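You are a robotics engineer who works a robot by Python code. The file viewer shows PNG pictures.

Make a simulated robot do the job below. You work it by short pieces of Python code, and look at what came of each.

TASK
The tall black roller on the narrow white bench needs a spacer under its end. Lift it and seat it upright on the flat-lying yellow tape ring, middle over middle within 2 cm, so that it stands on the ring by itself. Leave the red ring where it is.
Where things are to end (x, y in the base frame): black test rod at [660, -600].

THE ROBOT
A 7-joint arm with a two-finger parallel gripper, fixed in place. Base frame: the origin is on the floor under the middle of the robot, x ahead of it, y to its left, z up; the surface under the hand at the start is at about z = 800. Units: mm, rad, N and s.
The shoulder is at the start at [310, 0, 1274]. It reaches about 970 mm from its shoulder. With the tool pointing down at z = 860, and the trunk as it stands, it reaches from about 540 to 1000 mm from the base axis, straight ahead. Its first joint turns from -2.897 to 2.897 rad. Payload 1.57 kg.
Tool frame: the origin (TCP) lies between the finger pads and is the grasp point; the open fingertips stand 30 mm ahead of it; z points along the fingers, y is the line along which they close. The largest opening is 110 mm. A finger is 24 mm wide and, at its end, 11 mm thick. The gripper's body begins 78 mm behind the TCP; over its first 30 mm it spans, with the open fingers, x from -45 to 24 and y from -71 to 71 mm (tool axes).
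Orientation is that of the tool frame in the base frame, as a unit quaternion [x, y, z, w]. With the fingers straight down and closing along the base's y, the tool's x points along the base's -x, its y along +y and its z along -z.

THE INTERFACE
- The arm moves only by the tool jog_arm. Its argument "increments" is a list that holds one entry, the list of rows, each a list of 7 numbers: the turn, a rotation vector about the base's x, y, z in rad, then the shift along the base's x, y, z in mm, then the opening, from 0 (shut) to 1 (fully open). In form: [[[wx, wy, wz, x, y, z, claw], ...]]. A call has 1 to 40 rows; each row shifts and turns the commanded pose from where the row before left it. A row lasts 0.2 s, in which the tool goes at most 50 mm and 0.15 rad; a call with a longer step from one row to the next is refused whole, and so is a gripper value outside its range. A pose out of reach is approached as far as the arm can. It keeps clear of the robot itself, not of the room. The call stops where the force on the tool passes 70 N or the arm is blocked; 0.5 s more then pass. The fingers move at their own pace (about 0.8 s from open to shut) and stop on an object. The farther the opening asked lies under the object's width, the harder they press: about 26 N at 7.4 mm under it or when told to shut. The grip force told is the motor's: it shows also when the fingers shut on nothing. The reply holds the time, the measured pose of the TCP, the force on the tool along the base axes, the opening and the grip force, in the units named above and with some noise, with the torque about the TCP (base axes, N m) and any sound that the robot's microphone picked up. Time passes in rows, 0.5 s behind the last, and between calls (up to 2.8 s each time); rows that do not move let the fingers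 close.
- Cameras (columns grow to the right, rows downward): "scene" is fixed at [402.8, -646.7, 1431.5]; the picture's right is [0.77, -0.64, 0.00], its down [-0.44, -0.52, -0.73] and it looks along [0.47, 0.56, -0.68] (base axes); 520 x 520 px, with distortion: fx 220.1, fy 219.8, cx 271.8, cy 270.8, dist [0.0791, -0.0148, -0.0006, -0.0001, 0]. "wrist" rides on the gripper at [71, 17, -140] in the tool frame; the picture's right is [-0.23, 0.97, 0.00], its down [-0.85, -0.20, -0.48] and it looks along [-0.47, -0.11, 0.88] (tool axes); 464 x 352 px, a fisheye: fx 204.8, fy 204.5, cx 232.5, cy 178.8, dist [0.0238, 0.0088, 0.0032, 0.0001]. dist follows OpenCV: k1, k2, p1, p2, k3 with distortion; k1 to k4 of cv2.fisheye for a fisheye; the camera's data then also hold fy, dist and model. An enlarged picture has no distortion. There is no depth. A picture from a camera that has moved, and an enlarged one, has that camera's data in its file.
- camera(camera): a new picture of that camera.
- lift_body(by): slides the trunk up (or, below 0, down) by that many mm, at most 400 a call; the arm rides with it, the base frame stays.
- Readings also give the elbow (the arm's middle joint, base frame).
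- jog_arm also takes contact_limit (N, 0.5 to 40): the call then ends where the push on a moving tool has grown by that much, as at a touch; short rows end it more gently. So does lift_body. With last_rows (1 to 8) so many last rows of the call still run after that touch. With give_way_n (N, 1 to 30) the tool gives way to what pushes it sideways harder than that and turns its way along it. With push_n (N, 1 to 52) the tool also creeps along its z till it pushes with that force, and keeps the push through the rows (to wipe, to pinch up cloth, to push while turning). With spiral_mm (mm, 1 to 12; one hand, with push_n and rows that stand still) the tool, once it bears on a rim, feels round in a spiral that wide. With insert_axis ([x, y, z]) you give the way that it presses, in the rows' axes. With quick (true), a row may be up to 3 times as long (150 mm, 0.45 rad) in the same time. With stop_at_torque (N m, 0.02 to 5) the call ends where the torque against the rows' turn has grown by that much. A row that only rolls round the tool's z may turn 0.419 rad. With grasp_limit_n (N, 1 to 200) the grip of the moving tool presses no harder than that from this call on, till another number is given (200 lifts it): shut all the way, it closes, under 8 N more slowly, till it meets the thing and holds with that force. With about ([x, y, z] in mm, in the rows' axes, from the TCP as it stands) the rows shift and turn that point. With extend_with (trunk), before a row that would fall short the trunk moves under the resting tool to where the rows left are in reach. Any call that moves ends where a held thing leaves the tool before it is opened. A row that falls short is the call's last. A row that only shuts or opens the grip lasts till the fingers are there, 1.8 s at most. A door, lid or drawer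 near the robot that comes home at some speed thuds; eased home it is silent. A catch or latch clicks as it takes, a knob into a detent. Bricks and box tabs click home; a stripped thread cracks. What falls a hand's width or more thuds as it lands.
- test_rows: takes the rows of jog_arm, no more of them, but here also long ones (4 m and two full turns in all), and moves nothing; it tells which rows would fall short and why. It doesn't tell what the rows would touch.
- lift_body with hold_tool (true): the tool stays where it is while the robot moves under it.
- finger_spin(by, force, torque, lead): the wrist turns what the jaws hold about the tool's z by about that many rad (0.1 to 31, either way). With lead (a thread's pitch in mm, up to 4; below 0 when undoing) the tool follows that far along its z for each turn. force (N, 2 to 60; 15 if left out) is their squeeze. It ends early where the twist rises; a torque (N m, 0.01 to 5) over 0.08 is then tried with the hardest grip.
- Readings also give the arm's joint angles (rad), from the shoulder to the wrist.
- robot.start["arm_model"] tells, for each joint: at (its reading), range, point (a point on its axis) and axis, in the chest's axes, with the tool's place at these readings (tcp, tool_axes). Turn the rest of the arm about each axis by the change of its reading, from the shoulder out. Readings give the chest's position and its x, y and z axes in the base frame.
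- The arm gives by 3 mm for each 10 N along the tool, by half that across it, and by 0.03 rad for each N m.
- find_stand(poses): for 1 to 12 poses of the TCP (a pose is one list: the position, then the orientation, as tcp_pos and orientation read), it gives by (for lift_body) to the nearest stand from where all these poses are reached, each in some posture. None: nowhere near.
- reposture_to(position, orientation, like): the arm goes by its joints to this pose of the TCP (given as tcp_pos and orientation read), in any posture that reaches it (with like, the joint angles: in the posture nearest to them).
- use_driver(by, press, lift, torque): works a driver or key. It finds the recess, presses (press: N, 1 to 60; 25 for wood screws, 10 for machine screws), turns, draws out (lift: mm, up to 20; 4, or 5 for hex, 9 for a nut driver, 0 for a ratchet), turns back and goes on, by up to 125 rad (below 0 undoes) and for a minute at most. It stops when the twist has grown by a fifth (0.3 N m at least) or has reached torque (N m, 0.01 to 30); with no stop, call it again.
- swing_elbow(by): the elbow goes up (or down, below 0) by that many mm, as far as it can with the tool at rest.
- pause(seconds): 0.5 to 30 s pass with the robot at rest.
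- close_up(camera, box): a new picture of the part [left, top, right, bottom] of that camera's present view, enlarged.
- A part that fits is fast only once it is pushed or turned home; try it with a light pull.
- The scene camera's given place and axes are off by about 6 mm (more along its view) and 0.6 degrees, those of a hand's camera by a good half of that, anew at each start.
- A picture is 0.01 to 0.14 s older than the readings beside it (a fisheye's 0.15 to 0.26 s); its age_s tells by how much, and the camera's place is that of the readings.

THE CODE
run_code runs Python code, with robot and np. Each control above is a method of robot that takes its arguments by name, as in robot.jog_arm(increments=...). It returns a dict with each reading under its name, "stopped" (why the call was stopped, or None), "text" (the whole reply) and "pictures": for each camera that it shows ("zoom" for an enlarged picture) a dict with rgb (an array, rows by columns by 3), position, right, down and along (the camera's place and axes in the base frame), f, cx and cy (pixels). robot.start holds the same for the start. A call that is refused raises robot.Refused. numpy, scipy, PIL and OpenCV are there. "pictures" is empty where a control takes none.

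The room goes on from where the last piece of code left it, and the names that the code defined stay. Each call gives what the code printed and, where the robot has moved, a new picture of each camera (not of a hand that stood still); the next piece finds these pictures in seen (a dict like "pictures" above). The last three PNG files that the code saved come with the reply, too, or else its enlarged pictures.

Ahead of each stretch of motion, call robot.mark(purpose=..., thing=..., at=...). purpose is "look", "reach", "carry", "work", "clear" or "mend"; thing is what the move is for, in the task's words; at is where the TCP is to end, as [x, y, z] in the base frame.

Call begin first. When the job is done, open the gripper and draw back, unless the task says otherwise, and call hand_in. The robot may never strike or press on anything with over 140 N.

Request:
begin()

```text
The code runs in /workdir/runs/start0.
time: 0.0
tcp_pos: [686.7, -102.5, 1130.9]
orientation: [0.0, 1.0, 0.0, 0.0]
wrist_force: [0.6, 0.3, 0.2]
wrist_torque: [0.02, 0.01, -0.01]
gripper_width: 110.2
grasp_force: 0.1
joint angles: [1.267, 1.688, -1.346, 2.178, -1.346, 1.686, -2.204]
elbow: [458.1, -349.7, 1324.9]
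trunk travel left (down, up): [-449.0, 161.0]
chest position: [310.0, -1.3, 1273.5]
chest axes: [[1.0, 0.0, -0.0005], [0.0, 1.0, 0.0005], [0.0005, -0.0005, 1.0]]
at 0 s; pictures: scene, wrist
```

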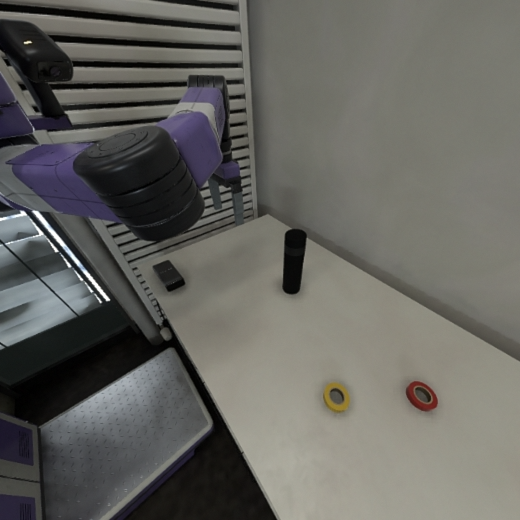

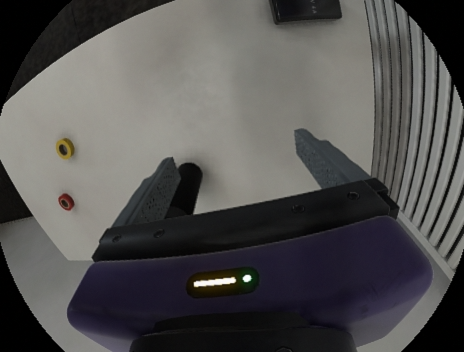

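```python
from PIL import Image
import cv2
s=robot.start
for k,v in s.items():
    if k!='pictures': print(k,v)
for k,p in s['pictures'].items():
    print(k,{a:(b if a!='rgb' else b.shape) for a,b in p.items()})
z1=robot.close_up(camera='scene',box=[250,218,338,306])
z2=robot.close_up(camera='scene',box=[295,355,383,443])
z3=robot.close_up(camera='scene',box=[378,352,466,440])
for z in (z1,z2,z3):
    print(z['text']); print({a:(b if a!='rgb' else b.shape) for a,b in z['pictures']['zoom'].items()})
```

```text
stopped None
text time: 0.0
tcp_pos: [686.7, -102.5, 1130.9]
orientation: [0.0, 1.0, 0.0, 0.0]
wrist_force: [0.6, 0.3, 0.2]
wrist_torque: [0.02, 0.01, -0.01]
gripper_width: 110.2
grasp_force: 0.1
joint angles: [1.267, 1.688, -1.346, 2.178, -1.346, 1.686, -2.204]
elbow: [458.1, -349.7, 1324.9]
trunk travel left (down, up): [-449.0, 161.0]
chest position: [310.0, -1.3, 1273.5]
chest axes: [[1.0, 0.0, -0.0005], [0.0, 1.0, 0.0005], [0.0005, -0.0005, 1.0]]
time 0.0
tcp_pos [686.7, -102.5, 1130.9]
orientation [0.0, 1.0, 0.0, 0.0]
wrist_force [0.6, 0.3, 0.2]
wrist_torque [0.02, 0.01, -0.01]
gripper_width 110.2
grasp_force 0.1
joint angles [1.267, 1.688, -1.346, 2.178, -1.346, 1.686, -2.204]
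elbow [458.1, -349.7, 1324.9]
trunk travel left (down, up) [-449.0, 161.0]
chest position [310.0, -1.3, 1273.5]
chest axes [[1.0, 0.0, -0.0005], [0.0, 1.0, 0.0005], [0.0005, -0.0005, 1.0]]
arm_model {'at': [1.26746, 1.68686, -1.34495, 2.17835, -1.34547, 1.68669, -2.20418], 'range': [[-2.86234, 2.86234], [-1.46608, 2.16421], [-2.56563, 2.56563], [0.03491, 2.56563], [-2.86234, 2.86234], [-2.00713, 2.00713], [-3.00197, 3.00197]], 'point': [[-0.7, 0.6, 100.9], [-0.7, 0.6, 0.9], [33.3, -107.9, 14.3], [147.6, -349.1, 53.8], [240.5, -285.1, 74.9], [375.8, -100.9, 101.7], [375.9, -100.9, 31.7]], 'axis': [[0.0005, -0.0005, -1.0], [-0.9543, -0.2987, -0.0004], [0.2966, -0.9479, 0.1164], [-0.248, 0.0413, 0.9679], [0.5879, 0.8005, 0.1165], [-0.8059, 0.592, -0.001], [0.0013, 0.0, -1.0]], 'slides': [False, False, False, False, False, False, False], 'tcp': [376.1, -100.9, -141.3], 'tool_axes': [[-1.0, 0.0002, -0.0013], [0.0002, 1.0, 0.0], [0.0013, 0.0, -1.0]]}
scene {'position': array([ 402.8, -646.7, 1431.5]), 'right': array([ 0.7651, -0.6439,  0.    ]), 'down': array([-0.438 , -0.5205, -0.7329]), 'along': array([ 0.4719,  0.5608, -0.6803]), 'f': 220.1, 'cx': 271.8, 'cy': 270.8, 'fy': 219.8, 'dist': array([ 0.0791, -0.0148, -0.0006, -0.0001,  0.    ]), 'model': 'radial', 'age_s': 0.062, 'rgb': (520, 520, 3)}
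wrist {'position': array([ 617.5,  -87.6, 1271.6]), 'right': array([0.2269, 0.9739, 0.0013]), 'down': array([ 0.8555, -0.1999,  0.4776]), 'along': array([ 0.4654, -0.1072, -0.8786]), 'f': 204.8, 'cx': 232.5, 'cy': 178.8, 'fy': 204.5, 'dist': array([0.0238, 0.0088, 0.0032, 0.0001]), 'model': 'fisheye', 'age_s': 0.201, 'rgb': (352, 464, 3)}
5.92 times; it has an f, cx and cy of its own
{'position': array([ 402.8, -646.7, 1431.5]), 'right': array([ 0.7651, -0.6439,  0.    ]), 'down': array([-0.438 , -0.5205, -0.7329]), 'along': array([ 0.4719,  0.5608, -0.6803]), 'f': 1303.9, 'cx': 129.6, 'cy': 311.4, 'age_s': 0.062, 'rgb': (520, 520, 3)}
6.05 times; it has an f, cx and cy of its own
{'position': array([ 402.8, -646.7, 1431.5]), 'right': array([ 0.7651, -0.6439,  0.    ]), 'down': array([-0.438 , -0.5205, -0.7329]), 'along': array([ 0.4719,  0.5608, -0.6803]), 'f': 1332.3, 'cx': -135.2, 'cy': -490.6, 'age_s': 0.062, 'rgb': (520, 520, 3)}
6.18 times; it has an f, cx and cy of its own
{'position': array([ 402.8, -646.7, 1431.5]), 'right': array([ 0.7651, -0.6439,  0.    ]), 'down': array([-0.438 , -0.5205, -0.7329]), 'along': array([ 0.4719,  0.5608, -0.6803]), 'f': 1359.5, 'cx': -621.5, 'cy': -477.2, 'age_s': 0.062, 'rgb': (520, 520, 3)}
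at 0 s; pictures: 002_zoom.png, 003_zoom.png, 004_zoom.png
```

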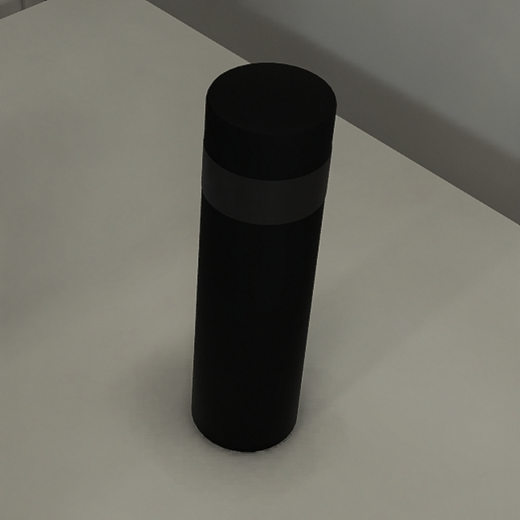

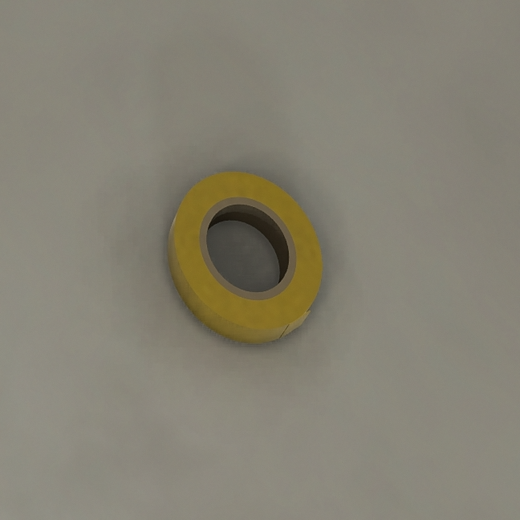

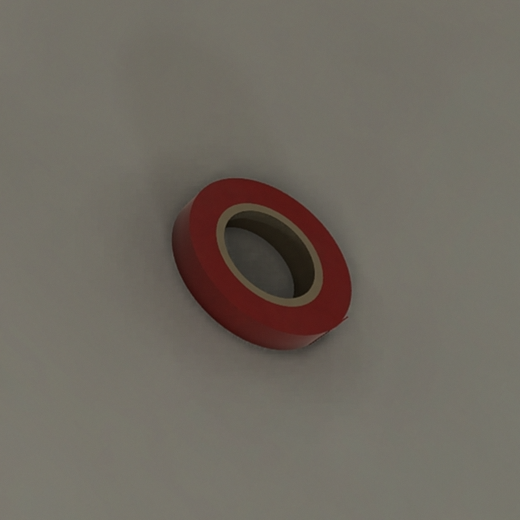

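```python
Z1,Z2,Z3=[z['pictures']['zoom'] for z in (z1,z2,z3)]
def ray(p,u,v):
    if p.get('model')=='fisheye':
        K=np.array([[p['f'],0,p['cx']],[0,p['fy'],p['cy']],[0,0,1]])
        x,y=cv2.fisheye.undistortPoints(np.array([[[u,v]]],float),K,np.array(p['dist'],float))[0,0]
    elif p.get('model')=='radial':
        K=np.array([[p['f'],0,p['cx']],[0,p['fy'],p['cy']],[0,0,1]])
        x,y=cv2.undistortPoints(np.array([[[u,v]]],float),K,np.array(p['dist'],float))[0,0]
    else:
        x,y=(u-p['cx'])/p['f'],(v-p['cy'])/p['f']
    d=x*np.array(p['right'])+y*np.array(p['down'])+np.array(p['along'])
    return np.array(p['position'],float),d/np.linalg.norm(d)
def onz(p,u,v,z):
    o,d=ray(p,u,v); return o+d*(z-o[2])/d[2]
def proj(p,P):
    P=np.atleast_2d(P)-np.array(p['position'])
    c=np.stack([P@p['right'],P@p['down'],P@p['along']],1)
    if p.get('model')=='fisheye':
        K=np.array([[p['f'],0,p['cx']],[0,p['fy'],p['cy']],[0,0,1]])
        return cv2.fisheye.projectPoints(c[None],np.zeros(3),np.zeros(3),K,np.array(p['dist'],float))[0][0]
    if p.get('model')=='radial':
        K=np.array([[p['f'],0,p['cx']],[0,p['fy'],p['cy']],[0,0,1]])
        return cv2.projectPoints(c,np.zeros(3),np.zeros(3),K,np.array(p['dist'],float))[0][:,0]
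    return np.stack([c[:,0]/c[:,2]*p['f']+p['cx'],c[:,1]/c[:,2]*p['f']+p['cy']],1)
def tri(rs):
    A=np.zeros((3,3));b=np.zeros(3)
    for o,d in rs:
        M=np.eye(3)-np.outer(d,d);A+=M;b+=M@o
    P=np.linalg.solve(A,b)
    return P,[np.linalg.norm(np.cross(P-o,d)) for o,d in rs]
print('yellow',onz(Z2,248,248,815),'red',onz(Z3,270,255,815),'roller base',onz(Z1,244,412,800))
W1=robot.close_up(camera='wrist',box=[35,120,95,180])['pictures']['zoom']
W2=robot.close_up(camera='wrist',box=[35,172,95,232])['pictures']['zoom']
W3=robot.close_up(camera='wrist',box=[145,150,225,230])['pictures']['zoom']
for z in (W1,W2,W3):print({a:(b if a!='rgb' else b.shape) for a,b in z.items()})
```

```text
yellow [ 657.62680921 -597.31383543  815.        ] red [ 825.86410882 -728.00279472  815.        ] roller base [ 835.80184648 -248.91039143  800.        ]
{'position': array([ 617.5,  -87.6, 1271.6]), 'right': array([0.2269, 0.9739, 0.0013]), 'down': array([ 0.8555, -0.1999,  0.4776]), 'along': array([ 0.4654, -0.1072, -0.8786]), 'f': 738.0, 'cx': 1040.2, 'cy': 383.8, 'age_s': 0.201, 'rgb': (464, 464, 3)}
{'position': array([ 617.5,  -87.6, 1271.6]), 'right': array([0.2269, 0.9739, 0.0013]), 'down': array([ 0.8555, -0.1999,  0.4776]), 'along': array([ 0.4654, -0.1072, -0.8786]), 'f': 749.6, 'cx': 1049.3, 'cy': 107.9, 'age_s': 0.201, 'rgb': (464, 464, 3)}
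{'position': array([ 617.5,  -87.6, 1271.6]), 'right': array([0.2269, 0.9739, 0.0013]), 'down': array([ 0.8555, -0.1999,  0.4776]), 'along': array([ 0.4654, -0.1072, -0.8786]), 'f': 1089.5, 'cx': 503.6, 'cy': 166.1, 'age_s': 0.201, 'rgb': (464, 464, 3)}
at 0 s; pictures: 005_zoom.png, 006_zoom.png, 007_zoom.png
```

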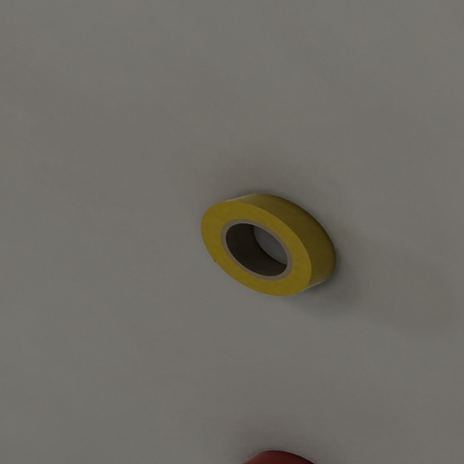

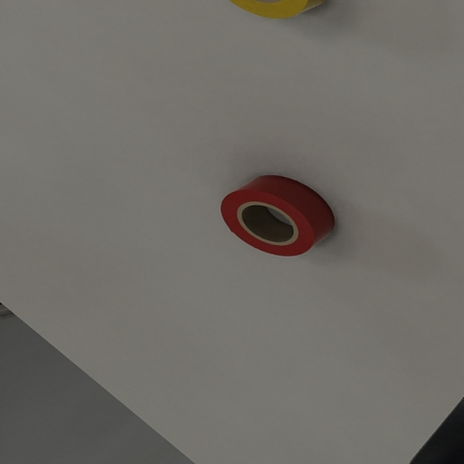

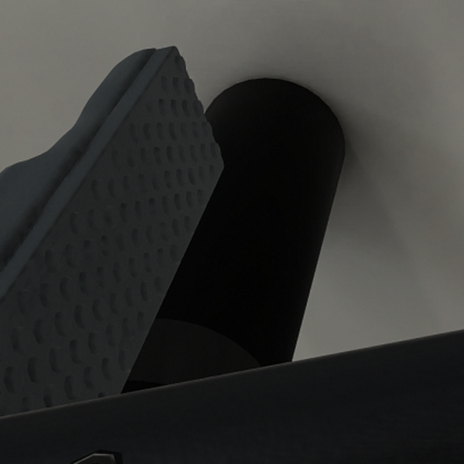

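```python
print('yellow',tri([ray(Z2,248,248),ray(W1,256,250)]))
print('red',tri([ray(Z3,270,255),ray(W2,268,224)]))
print('base',tri([ray(Z1,244,412),ray(W3,272,145)]))
def gam(p,g=0.5,name='a.png',sc=2):
    im=(255*(p['rgb']/255.)**g).astype(np.uint8)
    Image.fromarray(im).resize((im.shape[1]*sc,im.shape[0]*sc),Image.BICUBIC).save(name)
gam(Z1,0.45,'a.png');gam(Z2,0.8,'b.png');gam(W3,0.45,'c.png')
```

```text
yellow (array([ 650.98518703, -597.85091919,  826.61127382]), [np.float64(1.7593948051865378), np.float64(1.7593948051861739)])
red (array([ 818.10961276, -726.51627499,  825.41522839]), [np.float64(0.5062649220104235), np.float64(0.5062649220103838)])
base (array([ 830.53749771, -251.70083346,  804.15704125]), [np.float64(2.0472233207835195), np.float64(2.0472233207835706)])
at 0 s; pictures: a.png, b.png, c.png
```

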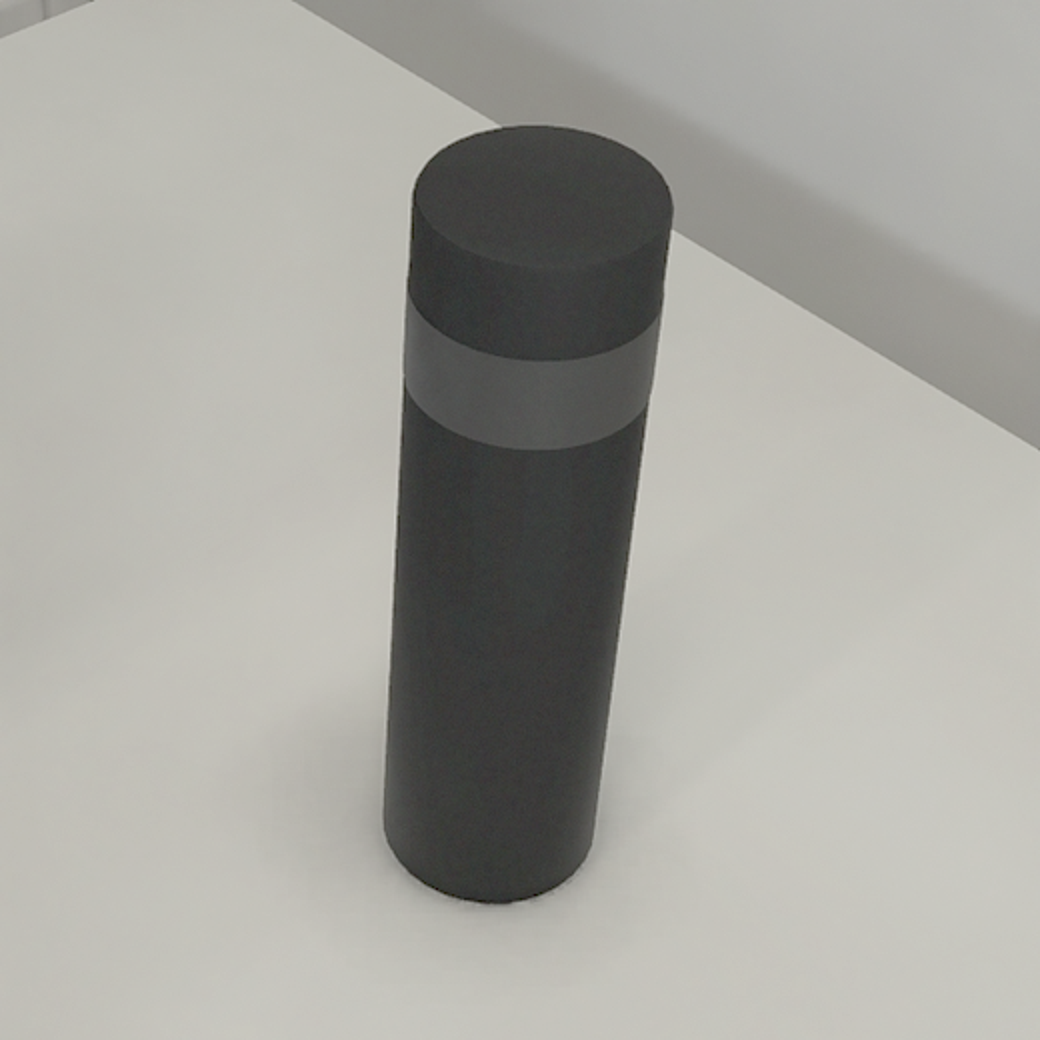

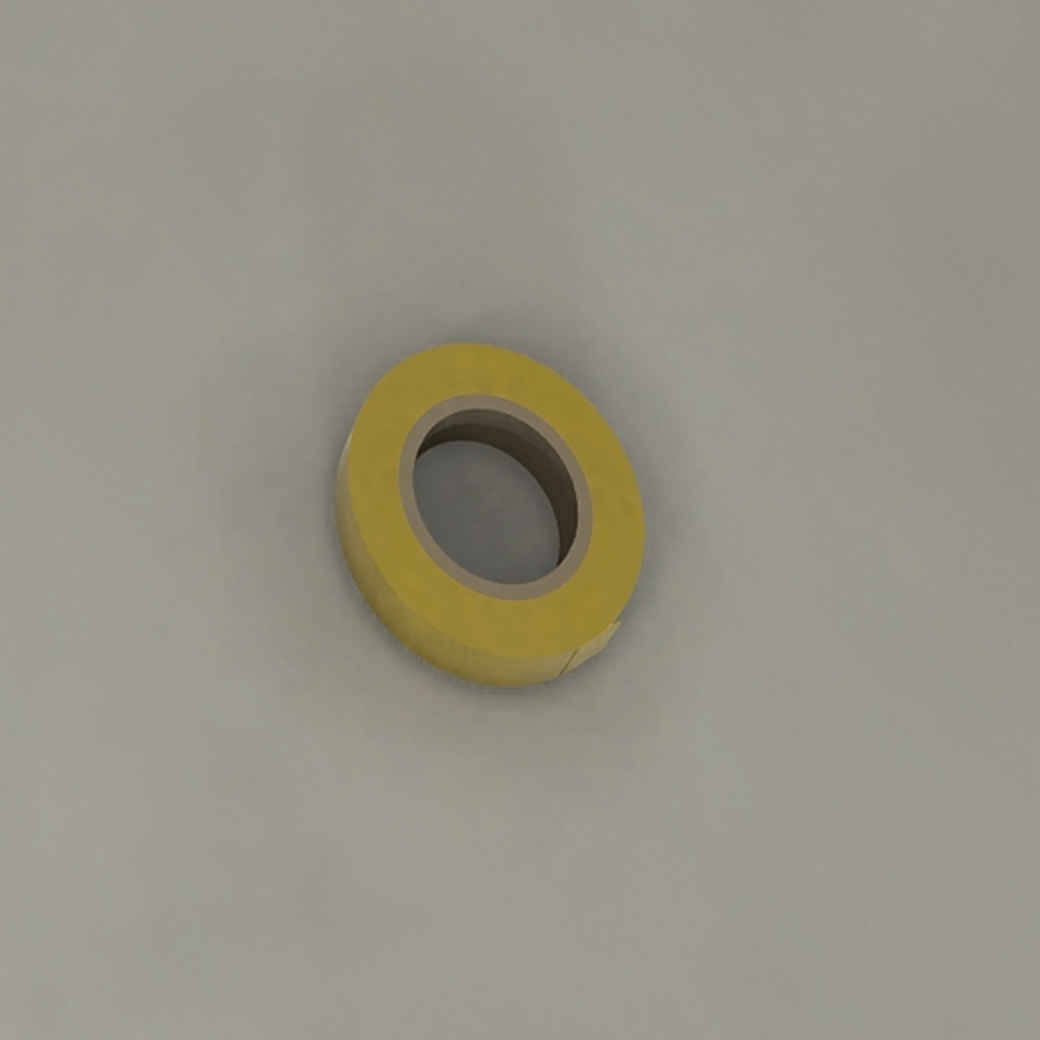

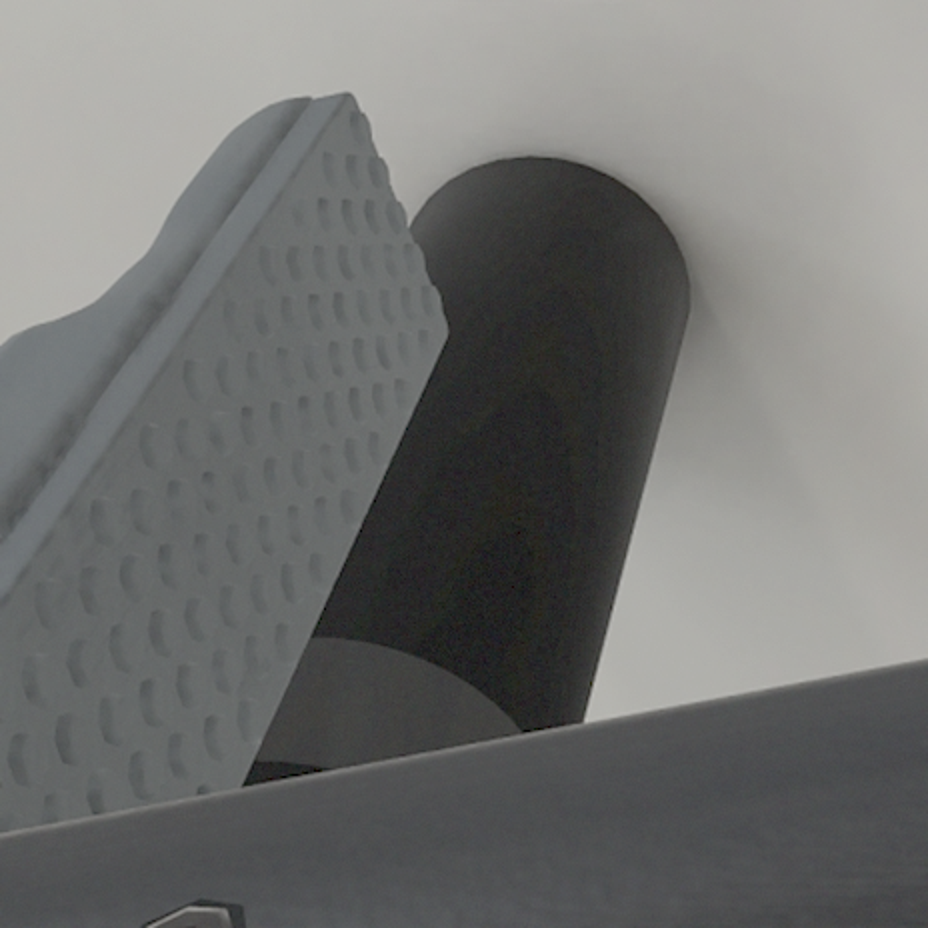

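```python
from scipy.optimize import least_squares
from scipy.spatial.transform import Rotation as Rot
def circ(p,pts,z):
    P=np.array([onz(p,u,v,z) for u,v in pts])[:,:2]
    r=least_squares(lambda x:np.linalg.norm(P-x[:2],axis=1)-x[2],[*P.mean(0),30])
    return r.x,np.abs(r.fun).max()
h=lambda L:[((u+.5)/2-.5,(v+.5)/2-.5) for u,v in L]
top=h([(413,190),(430,156),(470,133),(530,125),(600,137),(650,167),(673,208),(650,250),(555,269),(460,249)])
bot=h([(384,826),(400,864),(440,892),(495,903),(550,890),(580,868),(593,840)])
wb=h([(412,224),(450,180),(530,156),(600,171),(660,215),(688,275)])
for z in (795,800,805,810):
    print(z,circ(Z1,bot,z),circ(W3,wb,z))
for z in (1000,1010,1020,1030,1040):
    print(z,circ(Z1,top,z))
yo=h([(348,475),(365,400),(410,356),(470,343),(550,368),(615,435),(645,530),(620,612),(520,658),(420,615),(370,552)])
yi=h([(413,480),(430,430),(480,408),(545,440),(578,510),(560,563),(512,584),(450,555)])
for z in (815,820,825): print(z,circ(Z2,yo,z),circ(Z2,yi,z))
yb=h([(336,505),(350,570),(400,640),(450,674),(510,687),(560,677)])
for z in (800,805,810): print(z,circ(Z2,yb,z))
```

```text
795 (array([ 839.51020661, -245.28629251,   34.74972862]), np.float64(0.3251548236411068)) (array([ 831.83723242, -253.46080077,   35.3461509 ]), np.float64(0.1444449561678809))
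800 (array([ 836.07964725, -248.43958165,   34.47675353]), np.float64(0.32260058291409166)) (array([ 829.58862528, -251.7207588 ,   34.97533522]), np.float64(0.14292958740406192))
805 (array([ 832.64908789, -251.59287079,   34.20377844]), np.float64(0.32004634229055284)) (array([ 827.34001814, -249.98071683,   34.60451954]), np.float64(0.1414142185768199))
810 (array([ 829.21852853, -254.74615993,   33.93080335]), np.float64(0.31749210154384855)) (array([ 825.09141101, -248.24067486,   34.23370386]), np.float64(0.139898849801682))
1000 (array([ 885.531423  , -202.55730634,   38.2533758 ]), np.float64(1.9286625179124712))
1010 (array([ 874.34413625, -212.85030041,   37.36685492]), np.float64(1.883965818208864))
1020 (array([ 863.15684951, -223.14329447,   36.48033405]), np.float64(1.8392691179559648))
1030 (array([ 851.96956276, -233.43628853,   35.59381317]), np.float64(1.7945724185122884))
1040 (array([ 840.78227602, -243.72928259,   34.70729229]), np.float64(1.7498757189987657))
815 (array([ 657.81476464, -596.81817448,   30.85527803]), np.float64(0.13717844558249936)) (array([ 657.82558805, -596.81601732,   17.10744123]), np.float64(0.29696778055951967))
820 (array([ 655.74651838, -597.22273105,   30.60503246]), np.float64(0.13606588722619506)) (array([ 655.757254  , -597.22059139,   16.96869475]), np.float64(0.29455928285145205))
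825 (array([ 653.67827211, -597.62728763,   30.3547869 ]), np.float64(0.1349533288566782)) (array([ 653.68891995, -597.62516546,   16.82994827]), np.float64(0.2921507851723568))
800 (array([ 656.50985097, -597.40332429,   30.83107853]), np.float64(0.09650205511259813))
805 (array([ 654.50106355, -597.79363843,   30.58696865]), np.float64(0.09573798498857755))
810 (array([ 652.49227613, -598.18395257,   30.34285876]), np.float64(0.0949739149080564))
at 0 s; pictures: none, as the robot has not moved
```

```python
S=s['pictures']['scene']
for uv in [(268,214),(519,362),(136,264),(276,519)]: print(onz(S,*uv,802))
rows=[[0,0,0,144,-149,-20,1],[0,0,0,0,0,-100,1],[0,0,0,0,0,60,0],[0,0,0,-176,-347,0,0],[0,0,0,0,0,-42,0],[0,0,0,0,0,110,1]]
print(robot.test_rows(increments=[rows])['text'])
```

```text
[1133.83053783  256.15313844  802.        ]
[1122.68369051 -851.4538072   802.        ]
[427.0002016  274.30056903 802.        ]
[ 412.55709532 -647.16589142  802.        ]
would fall short: row 4, 5, 6 (row 4: joint 7 at its end (1 is at the shoulder); short by 272.0 mm and 0.0 rad; another posture of the arm reaches the last pose; with extend_with the robot looks for a place from which the rows are in reach)
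at 0 s; pictures: scene, wrist
```

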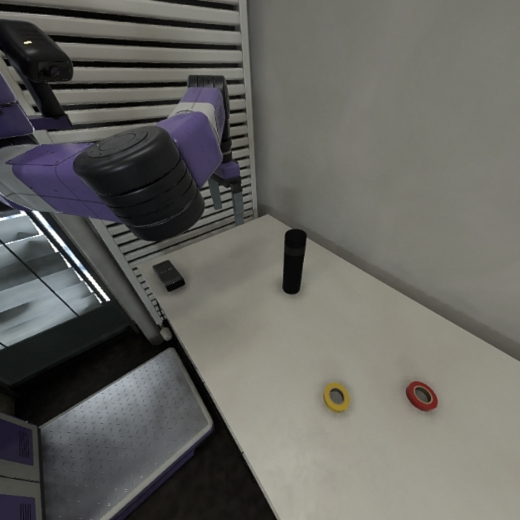

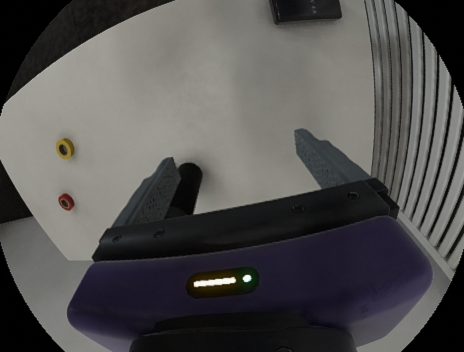

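```python
for y1,y2 in [(-0.5,-1.0),(-0.6,-1.2),(-0.8,-1.3),(-1.0,-1.5),(-1.2,-1.2)]:
    rows=[[0,0,y1,144,-149,-20,1],[0,0,0,0,0,-100,1],[0,0,0,0,0,60,0],[0,0,y2-y1,-176,-347,0,0],[0,0,0,0,0,-42,0],[0,0,0,0,0,110,1]]
    r=robot.test_rows(increments=[rows]);print(y1,y2,r['text'])
print({k:v for k,v in r.items() if k!='pictures'})
```

```text
-0.5 -1.0 every row is in reach
-0.6 -1.2 every row is in reach
-0.8 -1.3 every row is in reach
-1.0 -1.5 every row is in reach
-1.2 -1.2 every row is in reach
{'stopped': None, 'text': 'every row is in reach', 'every row is in reach': ''}
at 0 s; pictures: scene, wrist
```

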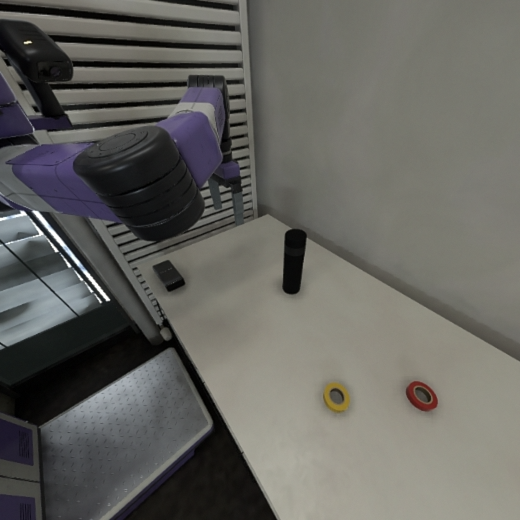

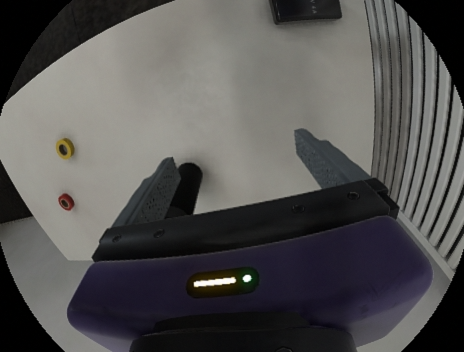

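```python
def ease(n):
    t=np.linspace(0,1,n+1); return np.diff(0.5-0.5*np.cos(np.pi*t))
def seg(dp,rv,n,claw):
    return [[*(np.array(rv,float)*w),*(np.array(dp,float)*w),claw] for w in ease(n)]
def L(rows): return [[[float(x) for x in r] for r in rows]]
cur=np.array(s['tcp_pos']); goal=np.array([831,-251,1105.])
robot.mark(purpose='reach',thing='tall black roller',at=goal.tolist())
r=robot.jog_arm(increments=L(seg(goal-cur,[0,0,-0.8],9,1)))
print(r['text'])
```

```text
time: 2.9
tcp_pos: [831.8, -248.8, 1106.8]
orientation: [0.39, 0.921, 0.002, -0.001]
wrist_force: [0.3, -0.2, -0.4]
wrist_torque: [0.03, -0.04, 0.0]
gripper_width: 110.2
grasp_force: 0.1
joint angles: [1.143, 1.676, -1.491, 1.485, -1.47, 1.658, -1.988]
elbow: [501.9, -329.4, 1315.4]
joints allow a turn about the tool's z of: [5.061, -0.873]
trunk travel left (down, up): [-449.0, 161.0]
chest position: [310.1, -1.5, 1273.5]
chest axes: [[1.0, 0.0, -0.0006], [0.0, 1.0, 0.0006], [0.0006, -0.0006, 1.0]]
at 3 s; pictures: scene, wrist
```

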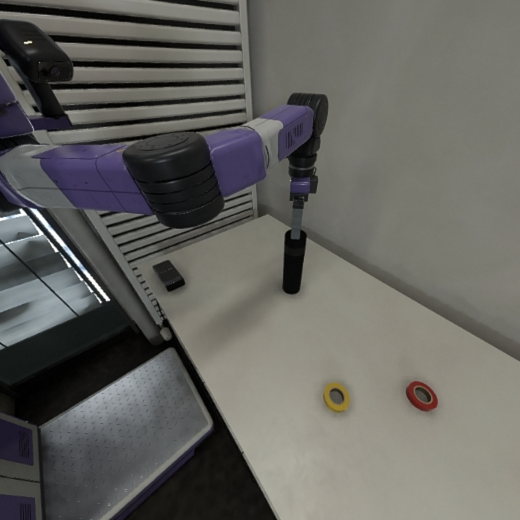

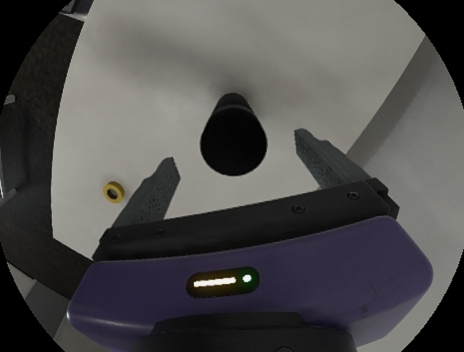

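```python
A1=robot.close_up(camera='wrist',box=[184,85,284,185])['pictures']['zoom']
A2=robot.close_up(camera='wrist',box=[84,163,144,223])['pictures']['zoom']
A3=robot.close_up(camera='scene',box=[255,170,345,260])['pictures']['zoom']
gam(A1,0.45,'a.png');gam(A2,0.8,'b.png');gam(A3,0.5,'c.png')
```

```text
at 3 s; pictures: a.png, b.png, c.png
```

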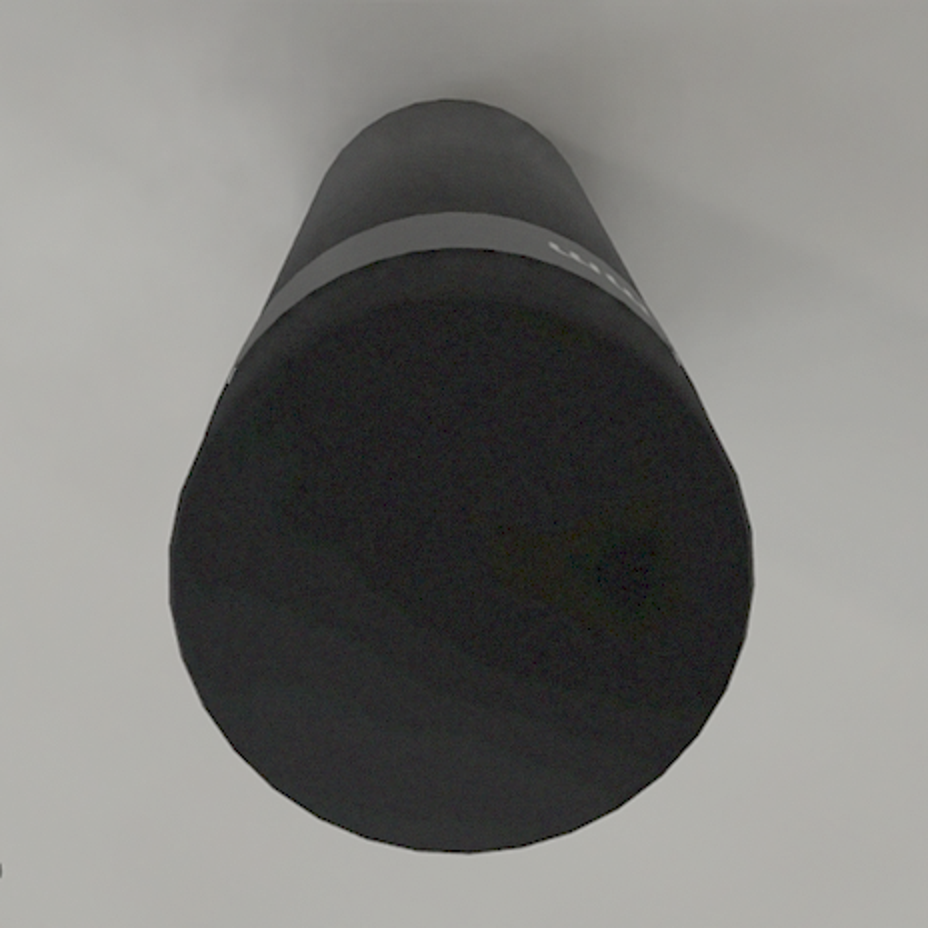

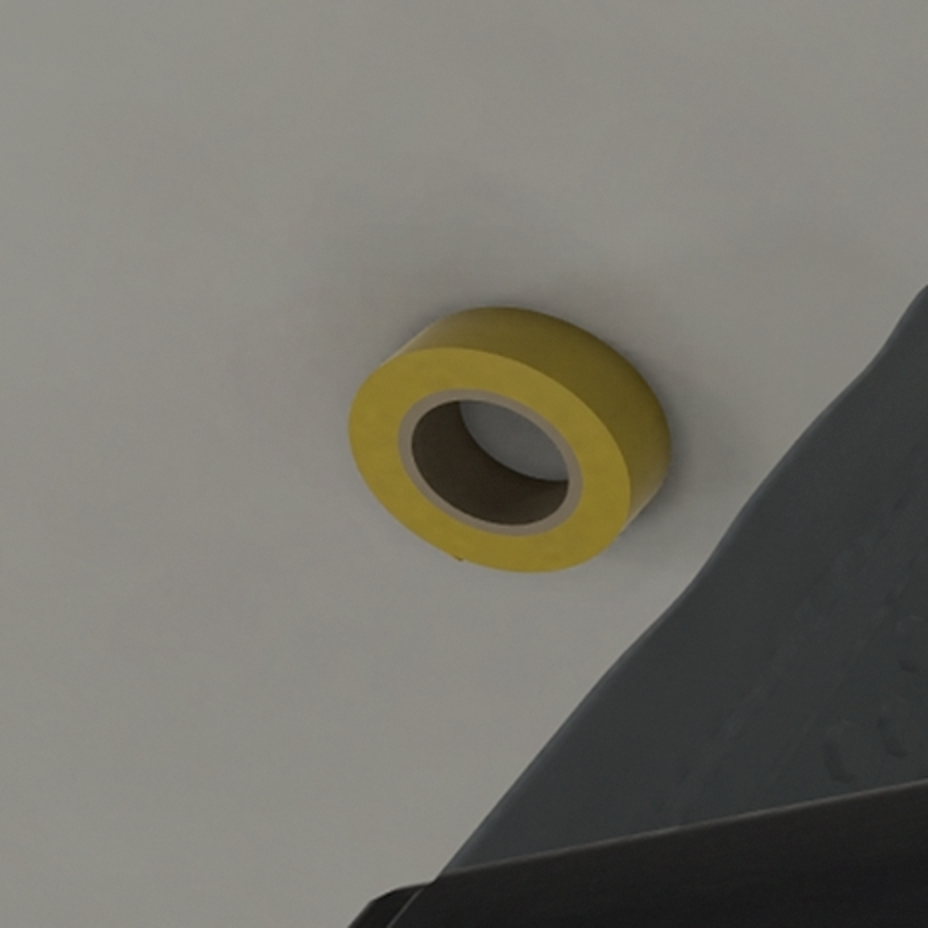

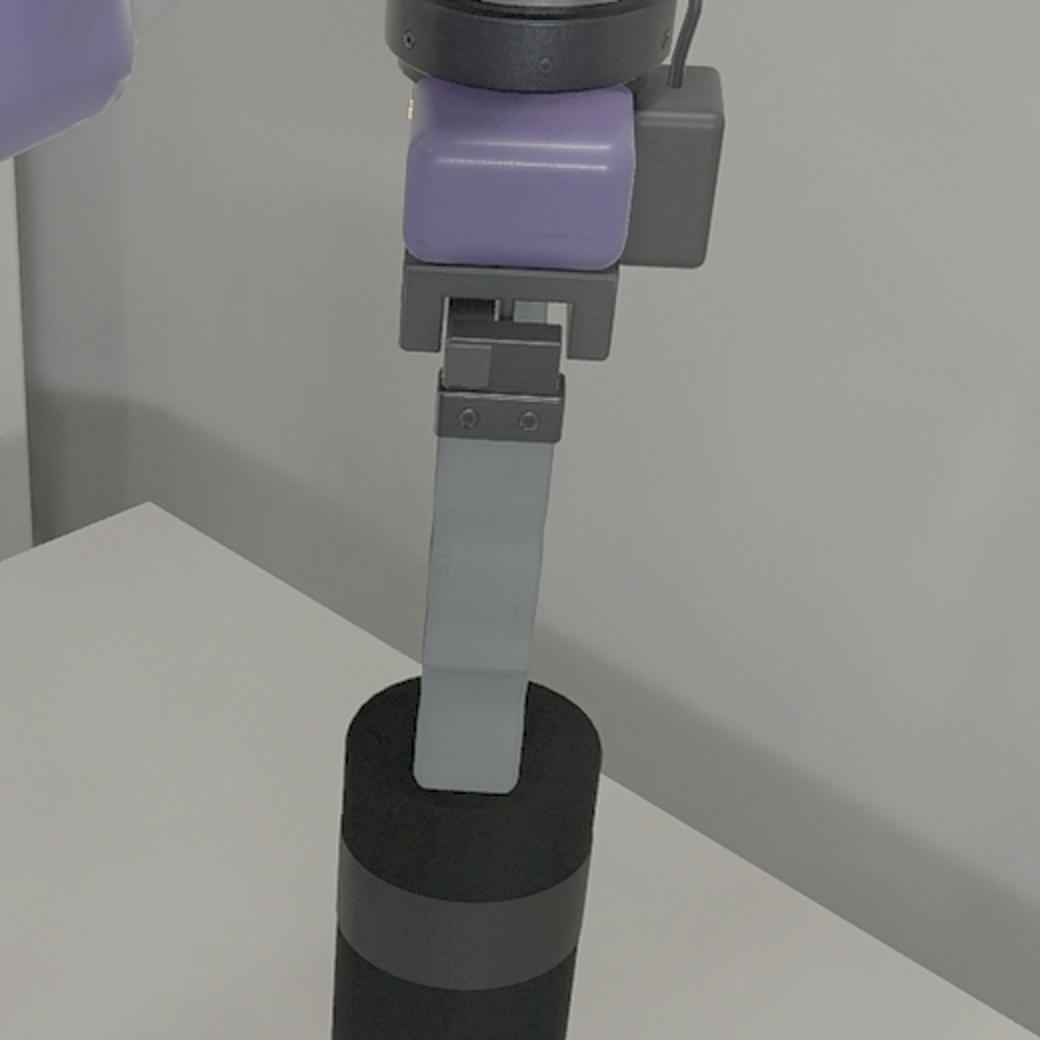

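```python
t1=h([(169,560),(180,655),(233,750),(313,817),(415,851),(520,846),(620,808),(698,736),(745,636),(752,560),(737,475),(182,490),(460,298)])
b1=h([(328,168),(360,130),(400,107),(448,98),(498,107),(540,135),(570,170)])
for z in (1040,1045,1050): print(z,circ(A1,t1,z))
for z in (795,800,805): print(z,circ(A1,b1,z))
yo2=h([(348,425),(370,375),(440,347),(530,368),(600,420),(631,490),(610,545),(535,572),(440,549),(375,490)])
for z in (815,820,825): print(z,circ(A2,yo2,z),onz(W1,256,250,z))
print(tri([ray(Z2,248,248),ray(W1,256,250),ray(A2,245,231)]))
R=Rot.from_quat(r['orientation']).as_matrix();T=np.array(r['tcp_pos'])
print('near finger tip in scene',2*proj(A3,[T+R@[x,-64,30] for x in (12,0,-12)]))
print('tips in wrist',proj(seen['wrist'],[T+R@[x,y,30] for x in (12,-12) for y in (-55,55)]))
T0=np.array(s['tcp_pos']);R0=Rot.from_quat(s['orientation']).as_matrix()
print(2*proj(W3,[T0+R0@[x,-55,30] for x in (12,-12)]))
```

```text
1040 (array([ 835.71802728, -250.2210165 ,   36.44785566]), np.float64(0.37363500755532186))
1045 (array([ 834.78474126, -248.7408962 ,   35.57380637]), np.float64(0.3646749353831851))
1050 (array([ 833.85145523, -247.2607759 ,   34.69975707]), np.float64(0.35571486302289657))
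795 (array([ 832.64347748, -247.88517902,   35.16941034]), np.float64(0.23407168117265797))
800 (array([ 832.24829029, -247.23043614,   34.78165498]), np.float64(0.23149095705928602))
805 (array([ 831.85310311, -246.57569327,   34.39389963]), np.float64(0.22891023290726054))
815 (array([ 651.68103731, -605.59448569,   31.45058705]), np.float64(0.6489030944122085)) [ 650.18612931 -609.9829322   815.        ]
820 (array([ 653.35484311, -600.78370731,   31.08783518]), np.float64(0.6414186295045745)) [ 649.82819973 -604.26257595  820.        ]
825 (array([ 655.02864891, -595.97292893,   30.72508331]), np.float64(0.6339341646038861)) [ 649.47027015 -598.54221971  825.        ]
(array([ 652.43940188, -598.25107955,  824.11682562]), [np.float64(1.3219115583945853), np.float64(3.0706935563950775), np.float64(2.1000196943719907)])
near finger tip in scene [[415.84577592 778.02635993]
 [465.45455555 781.03683299]
 [515.20172839 784.05570435]]
tips in wrist [[170.77016822 157.89637014]
 [289.0801572  131.68061271]
 [179.25423291 179.87401614]
 [292.10408426 156.24310353]]
[[352.4171236  111.81915889]
 [450.6428155  353.55123556]]
at 3 s; pictures: none, as the robot has not moved
```

```python
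cur=np.array(r['tcp_pos']); goal=np.array([833,-248,1008.])
robot.mark(purpose='reach',thing='tall black roller',at=goal.tolist())
rows=seg(goal-cur,[0,0,0],7,1)
for i,c in zip((3,4,5,6),(0.95,0.9,0.85,0.8)): rows[i][6]=c
rows+= [[0,0,0,0,0,0,0]]
r=robot.jog_arm(increments=L(rows))
print(r['text'])
```

```text
time: 5.8
tcp_pos: [831.3, -247.9, 1008.2]
orientation: [0.391, 0.92, -0.001, 0.002]
wrist_force: [0.6, 0.1, 1.2]
wrist_torque: [0.0, -0.04, 0.01]
gripper_width: 68.6
grasp_force: 25.9
joint angles: [1.15, 1.55, -1.606, 1.513, -1.593, 1.531, -1.976]
elbow: [500.9, -335.5, 1265.5]
joints allow a turn about the tool's z of: [4.887, -0.873]
trunk travel left (down, up): [-449.0, 161.0]
chest position: [310.1, -1.5, 1273.5]
chest axes: [[1.0, 0.0, -0.0006], [0.0, 1.0, 0.0006], [0.0006, -0.0006, 1.0]]
at 6 s; pictures: scene, wrist
```

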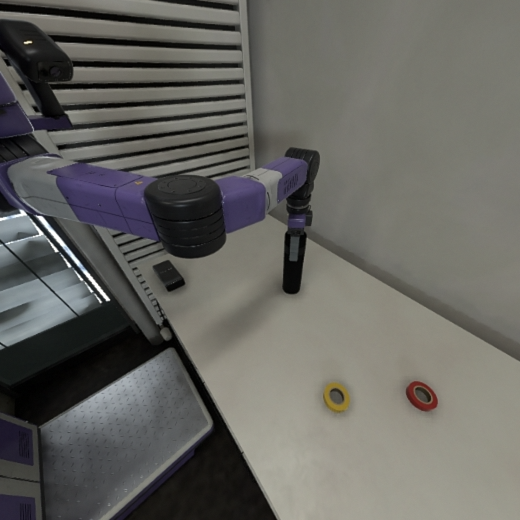

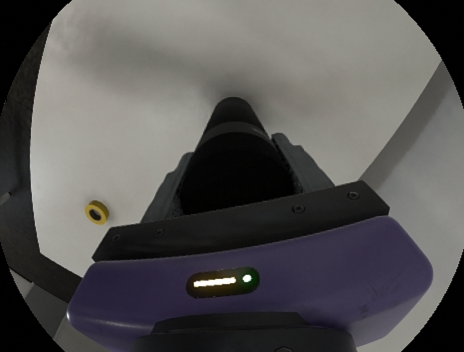

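```python
G=r
B1=robot.close_up(camera='wrist',box=[184,85,284,185])['pictures']['zoom']
B2=robot.close_up(camera='wrist',box=[66,182,126,242])['pictures']['zoom']
goal=np.array([655,-598,1048.])
robot.mark(purpose='carry',thing='tall black roller',at=goal.tolist())
r=robot.jog_arm(increments=L(seg([0,0,55],[0,0,0],4,0)))
print(r['text'])
if r['stopped'] is None and -14<r['wrist_force'][2]<0.3 and r['gripper_width']>65:
    cur=np.array(r['tcp_pos'])
    r=robot.jog_arm(increments=L(seg(goal-cur,[0,0,-0.45],15,0)))
    print(r['text'])
```

```text
time: 7.0
tcp_pos: [832.4, -247.7, 1060.4]
orientation: [0.391, 0.92, -0.001, 0.001]
wrist_force: [-0.3, -0.4, -3.3]
wrist_torque: [0.01, -0.02, -0.01]
gripper_width: 68.6
grasp_force: 26.2
joint angles: [1.15, 1.623, -1.548, 1.513, -1.522, 1.593, -1.974]
elbow: [500.6, -330.1, 1292.8]
joints allow a turn about the tool's z of: [5.061, -0.873]
trunk travel left (down, up): [-449.0, 161.0]
chest position: [310.2, -1.5, 1273.5]
chest axes: [[1.0, 0.0, -0.0007], [0.0, 1.0, 0.0006], [0.0007, -0.0006, 1.0]]
time: 10.5
tcp_pos: [653.7, -598.3, 1050.1]
orientation: [0.585, 0.811, 0.0, -0.002]
wrist_force: [0.3, -0.3, -3.8]
wrist_torque: [0.03, -0.01, 0.0]
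gripper_width: 68.6
grasp_force: 26.2
joint angles: [1.438, 1.609, -1.574, 0.829, -1.541, 1.597, -2.501]
elbow: [398.0, -371.5, 1286.6]
joints allow a turn about the tool's z of: [5.411, -0.349]
trunk travel left (down, up): [-449.0, 161.0]
chest position: [310.5, -1.1, 1270.8]
chest axes: [[1.0, -0.0001, -0.0005], [0.0001, 1.0, 0.0012], [0.0005, -0.0012, 1.0]]
at 10 s; pictures: scene, wrist, 023_zoom.png, 024_zoom.png
```

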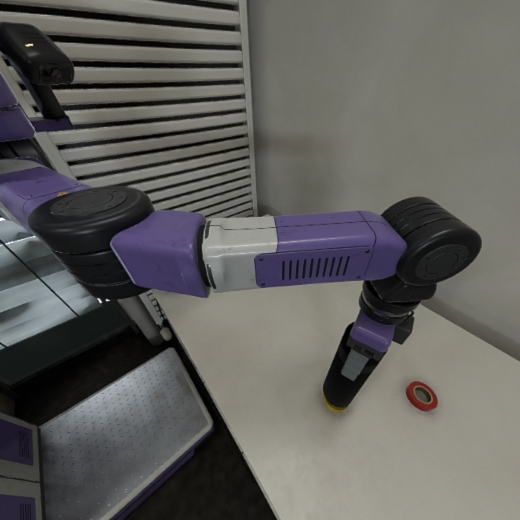

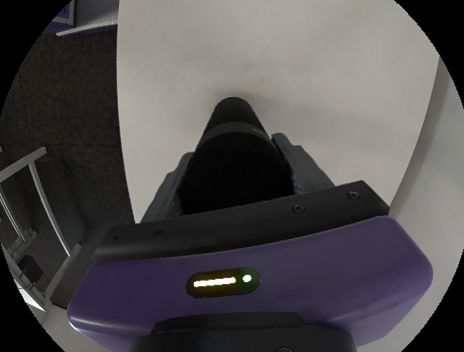

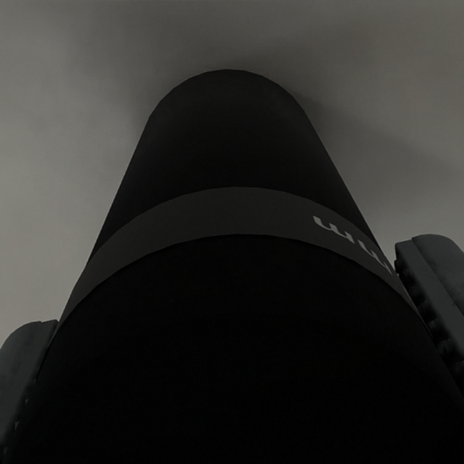

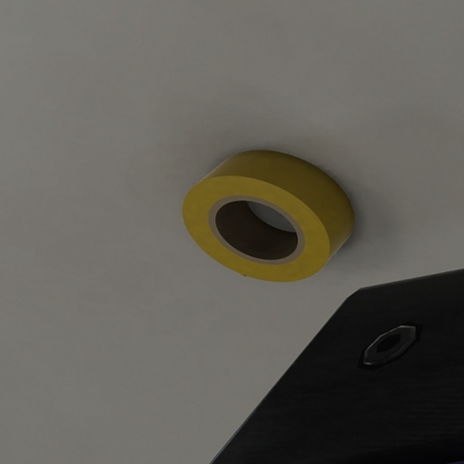

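```python
C1=robot.close_up(camera='scene',box=[295,355,383,443])['pictures']['zoom']
C2=robot.close_up(camera='wrist',box=[184,85,284,185])['pictures']['zoom']
gam(C1,0.5,'a.png');gam(C2,0.5,'b.png')
print(tri([ray(Z2,248,248),ray(B2,256.5,230)]))
```

```text
(array([ 653.85849015, -597.52373284,  822.36937219]), [np.float64(0.7780235554372826), np.float64(0.7780235554375852)])
at 10 s; pictures: a.png, b.png
```

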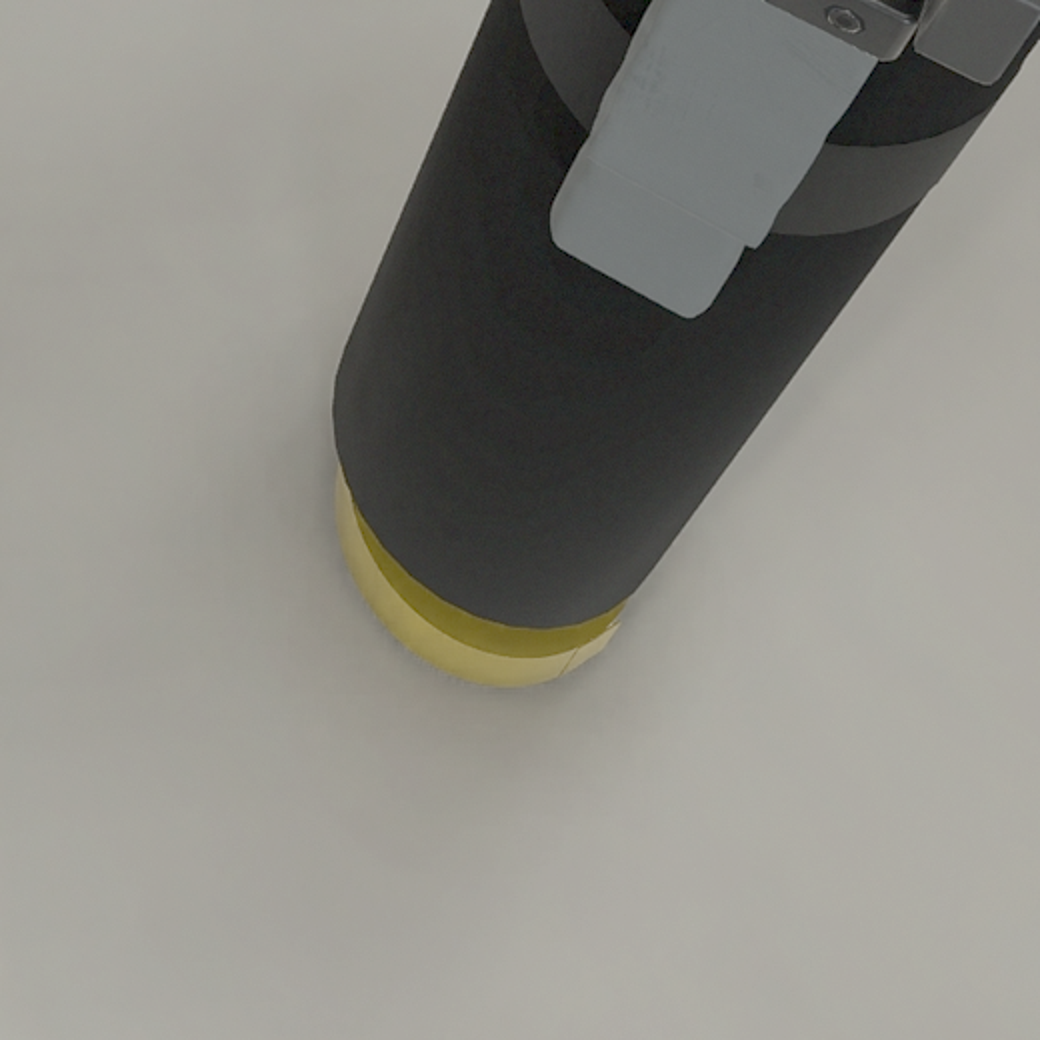

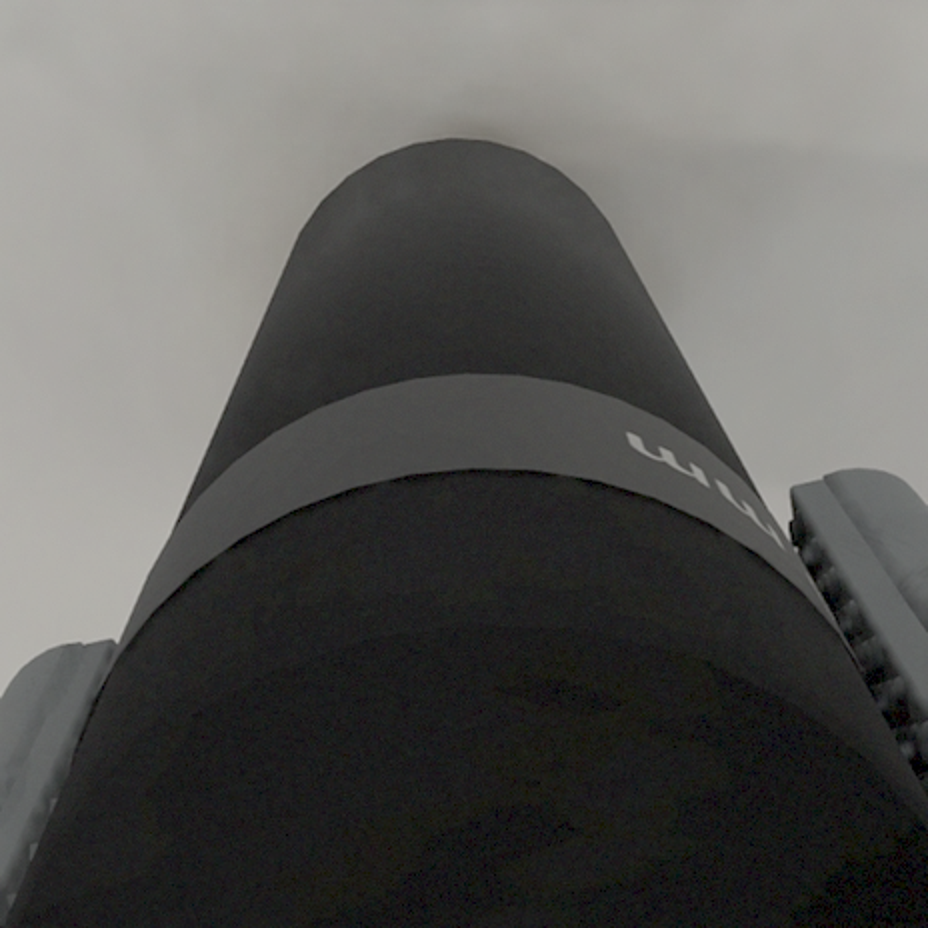

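```python
fb=h([(333,410),(338,453),(354,502),(380,545),(416,582),(458,609),(502,625),(547,629),(590,620),(625,600)])
for z in (840,844,848): print(z,circ(C1,fb,z),circ(Z2,yo,z-23))
```

```text
840 (array([ 656.41041661, -593.55570952,   34.45367201]), np.float64(0.13074444533820184)) (array([ 656.98746614, -596.97999711,   30.7551798 ]), np.float64(0.1367334222422123))
844 (array([ 654.69538421, -593.9150961 ,   34.22068014]), np.float64(0.12986029016313694)) (array([ 655.33286912, -597.30364237,   30.55498335]), np.float64(0.13584337555325732))
848 (array([ 652.9803518 , -594.27448268,   33.98768828]), np.float64(0.12897613502963168)) (array([ 653.67827211, -597.62728763,   30.3547869 ]), np.float64(0.1349533288566782))
at 10 s; pictures: none, as the robot has not moved
```

```python
robot.mark(purpose='carry',thing='tall black roller',at=[654.5,-601.3,1027])
rows=[[0,0,0,0.3,-1,-5,0]]*3+[[0,0,0,0,0,-3,0]]+[[0,0,0,0,0,-1.5,0]]*8
r=robot.jog_arm(increments=L(rows),contact_limit=3)
print(r['text'])
C1=robot.close_up(camera='scene',box=[295,355,383,443])['pictures']['zoom']
gam(C1,0.5,'a.png')
```

```text
time: 12.9
tcp_pos: [655.5, -602.4, 1026.9]
orientation: [0.586, 0.81, 0.001, -0.002]
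wrist_force: [0.0, 0.4, -2.6]
wrist_torque: [0.0, -0.02, -0.01]
gripper_width: 68.6
grasp_force: 25.4
joint angles: [1.421, 1.578, -1.588, 0.791, -1.553, 1.567, -2.522]
elbow: [406.2, -375.3, 1274.4]
joints allow a turn about the tool's z of: [5.411, -0.349]
trunk travel left (down, up): [-446.0, 164.0]
chest position: [310.5, -1.1, 1270.7]
chest axes: [[1.0, 0.0, -0.0005], [0.0, 1.0, 0.0012], [0.0005, -0.0012, 1.0]]
stopped in row 10: the force on the tool changed by as much as was asked; the commanded pose now lies on the row's line, as far along as the tool got
at 13 s; pictures: scene, wrist, a.png
```

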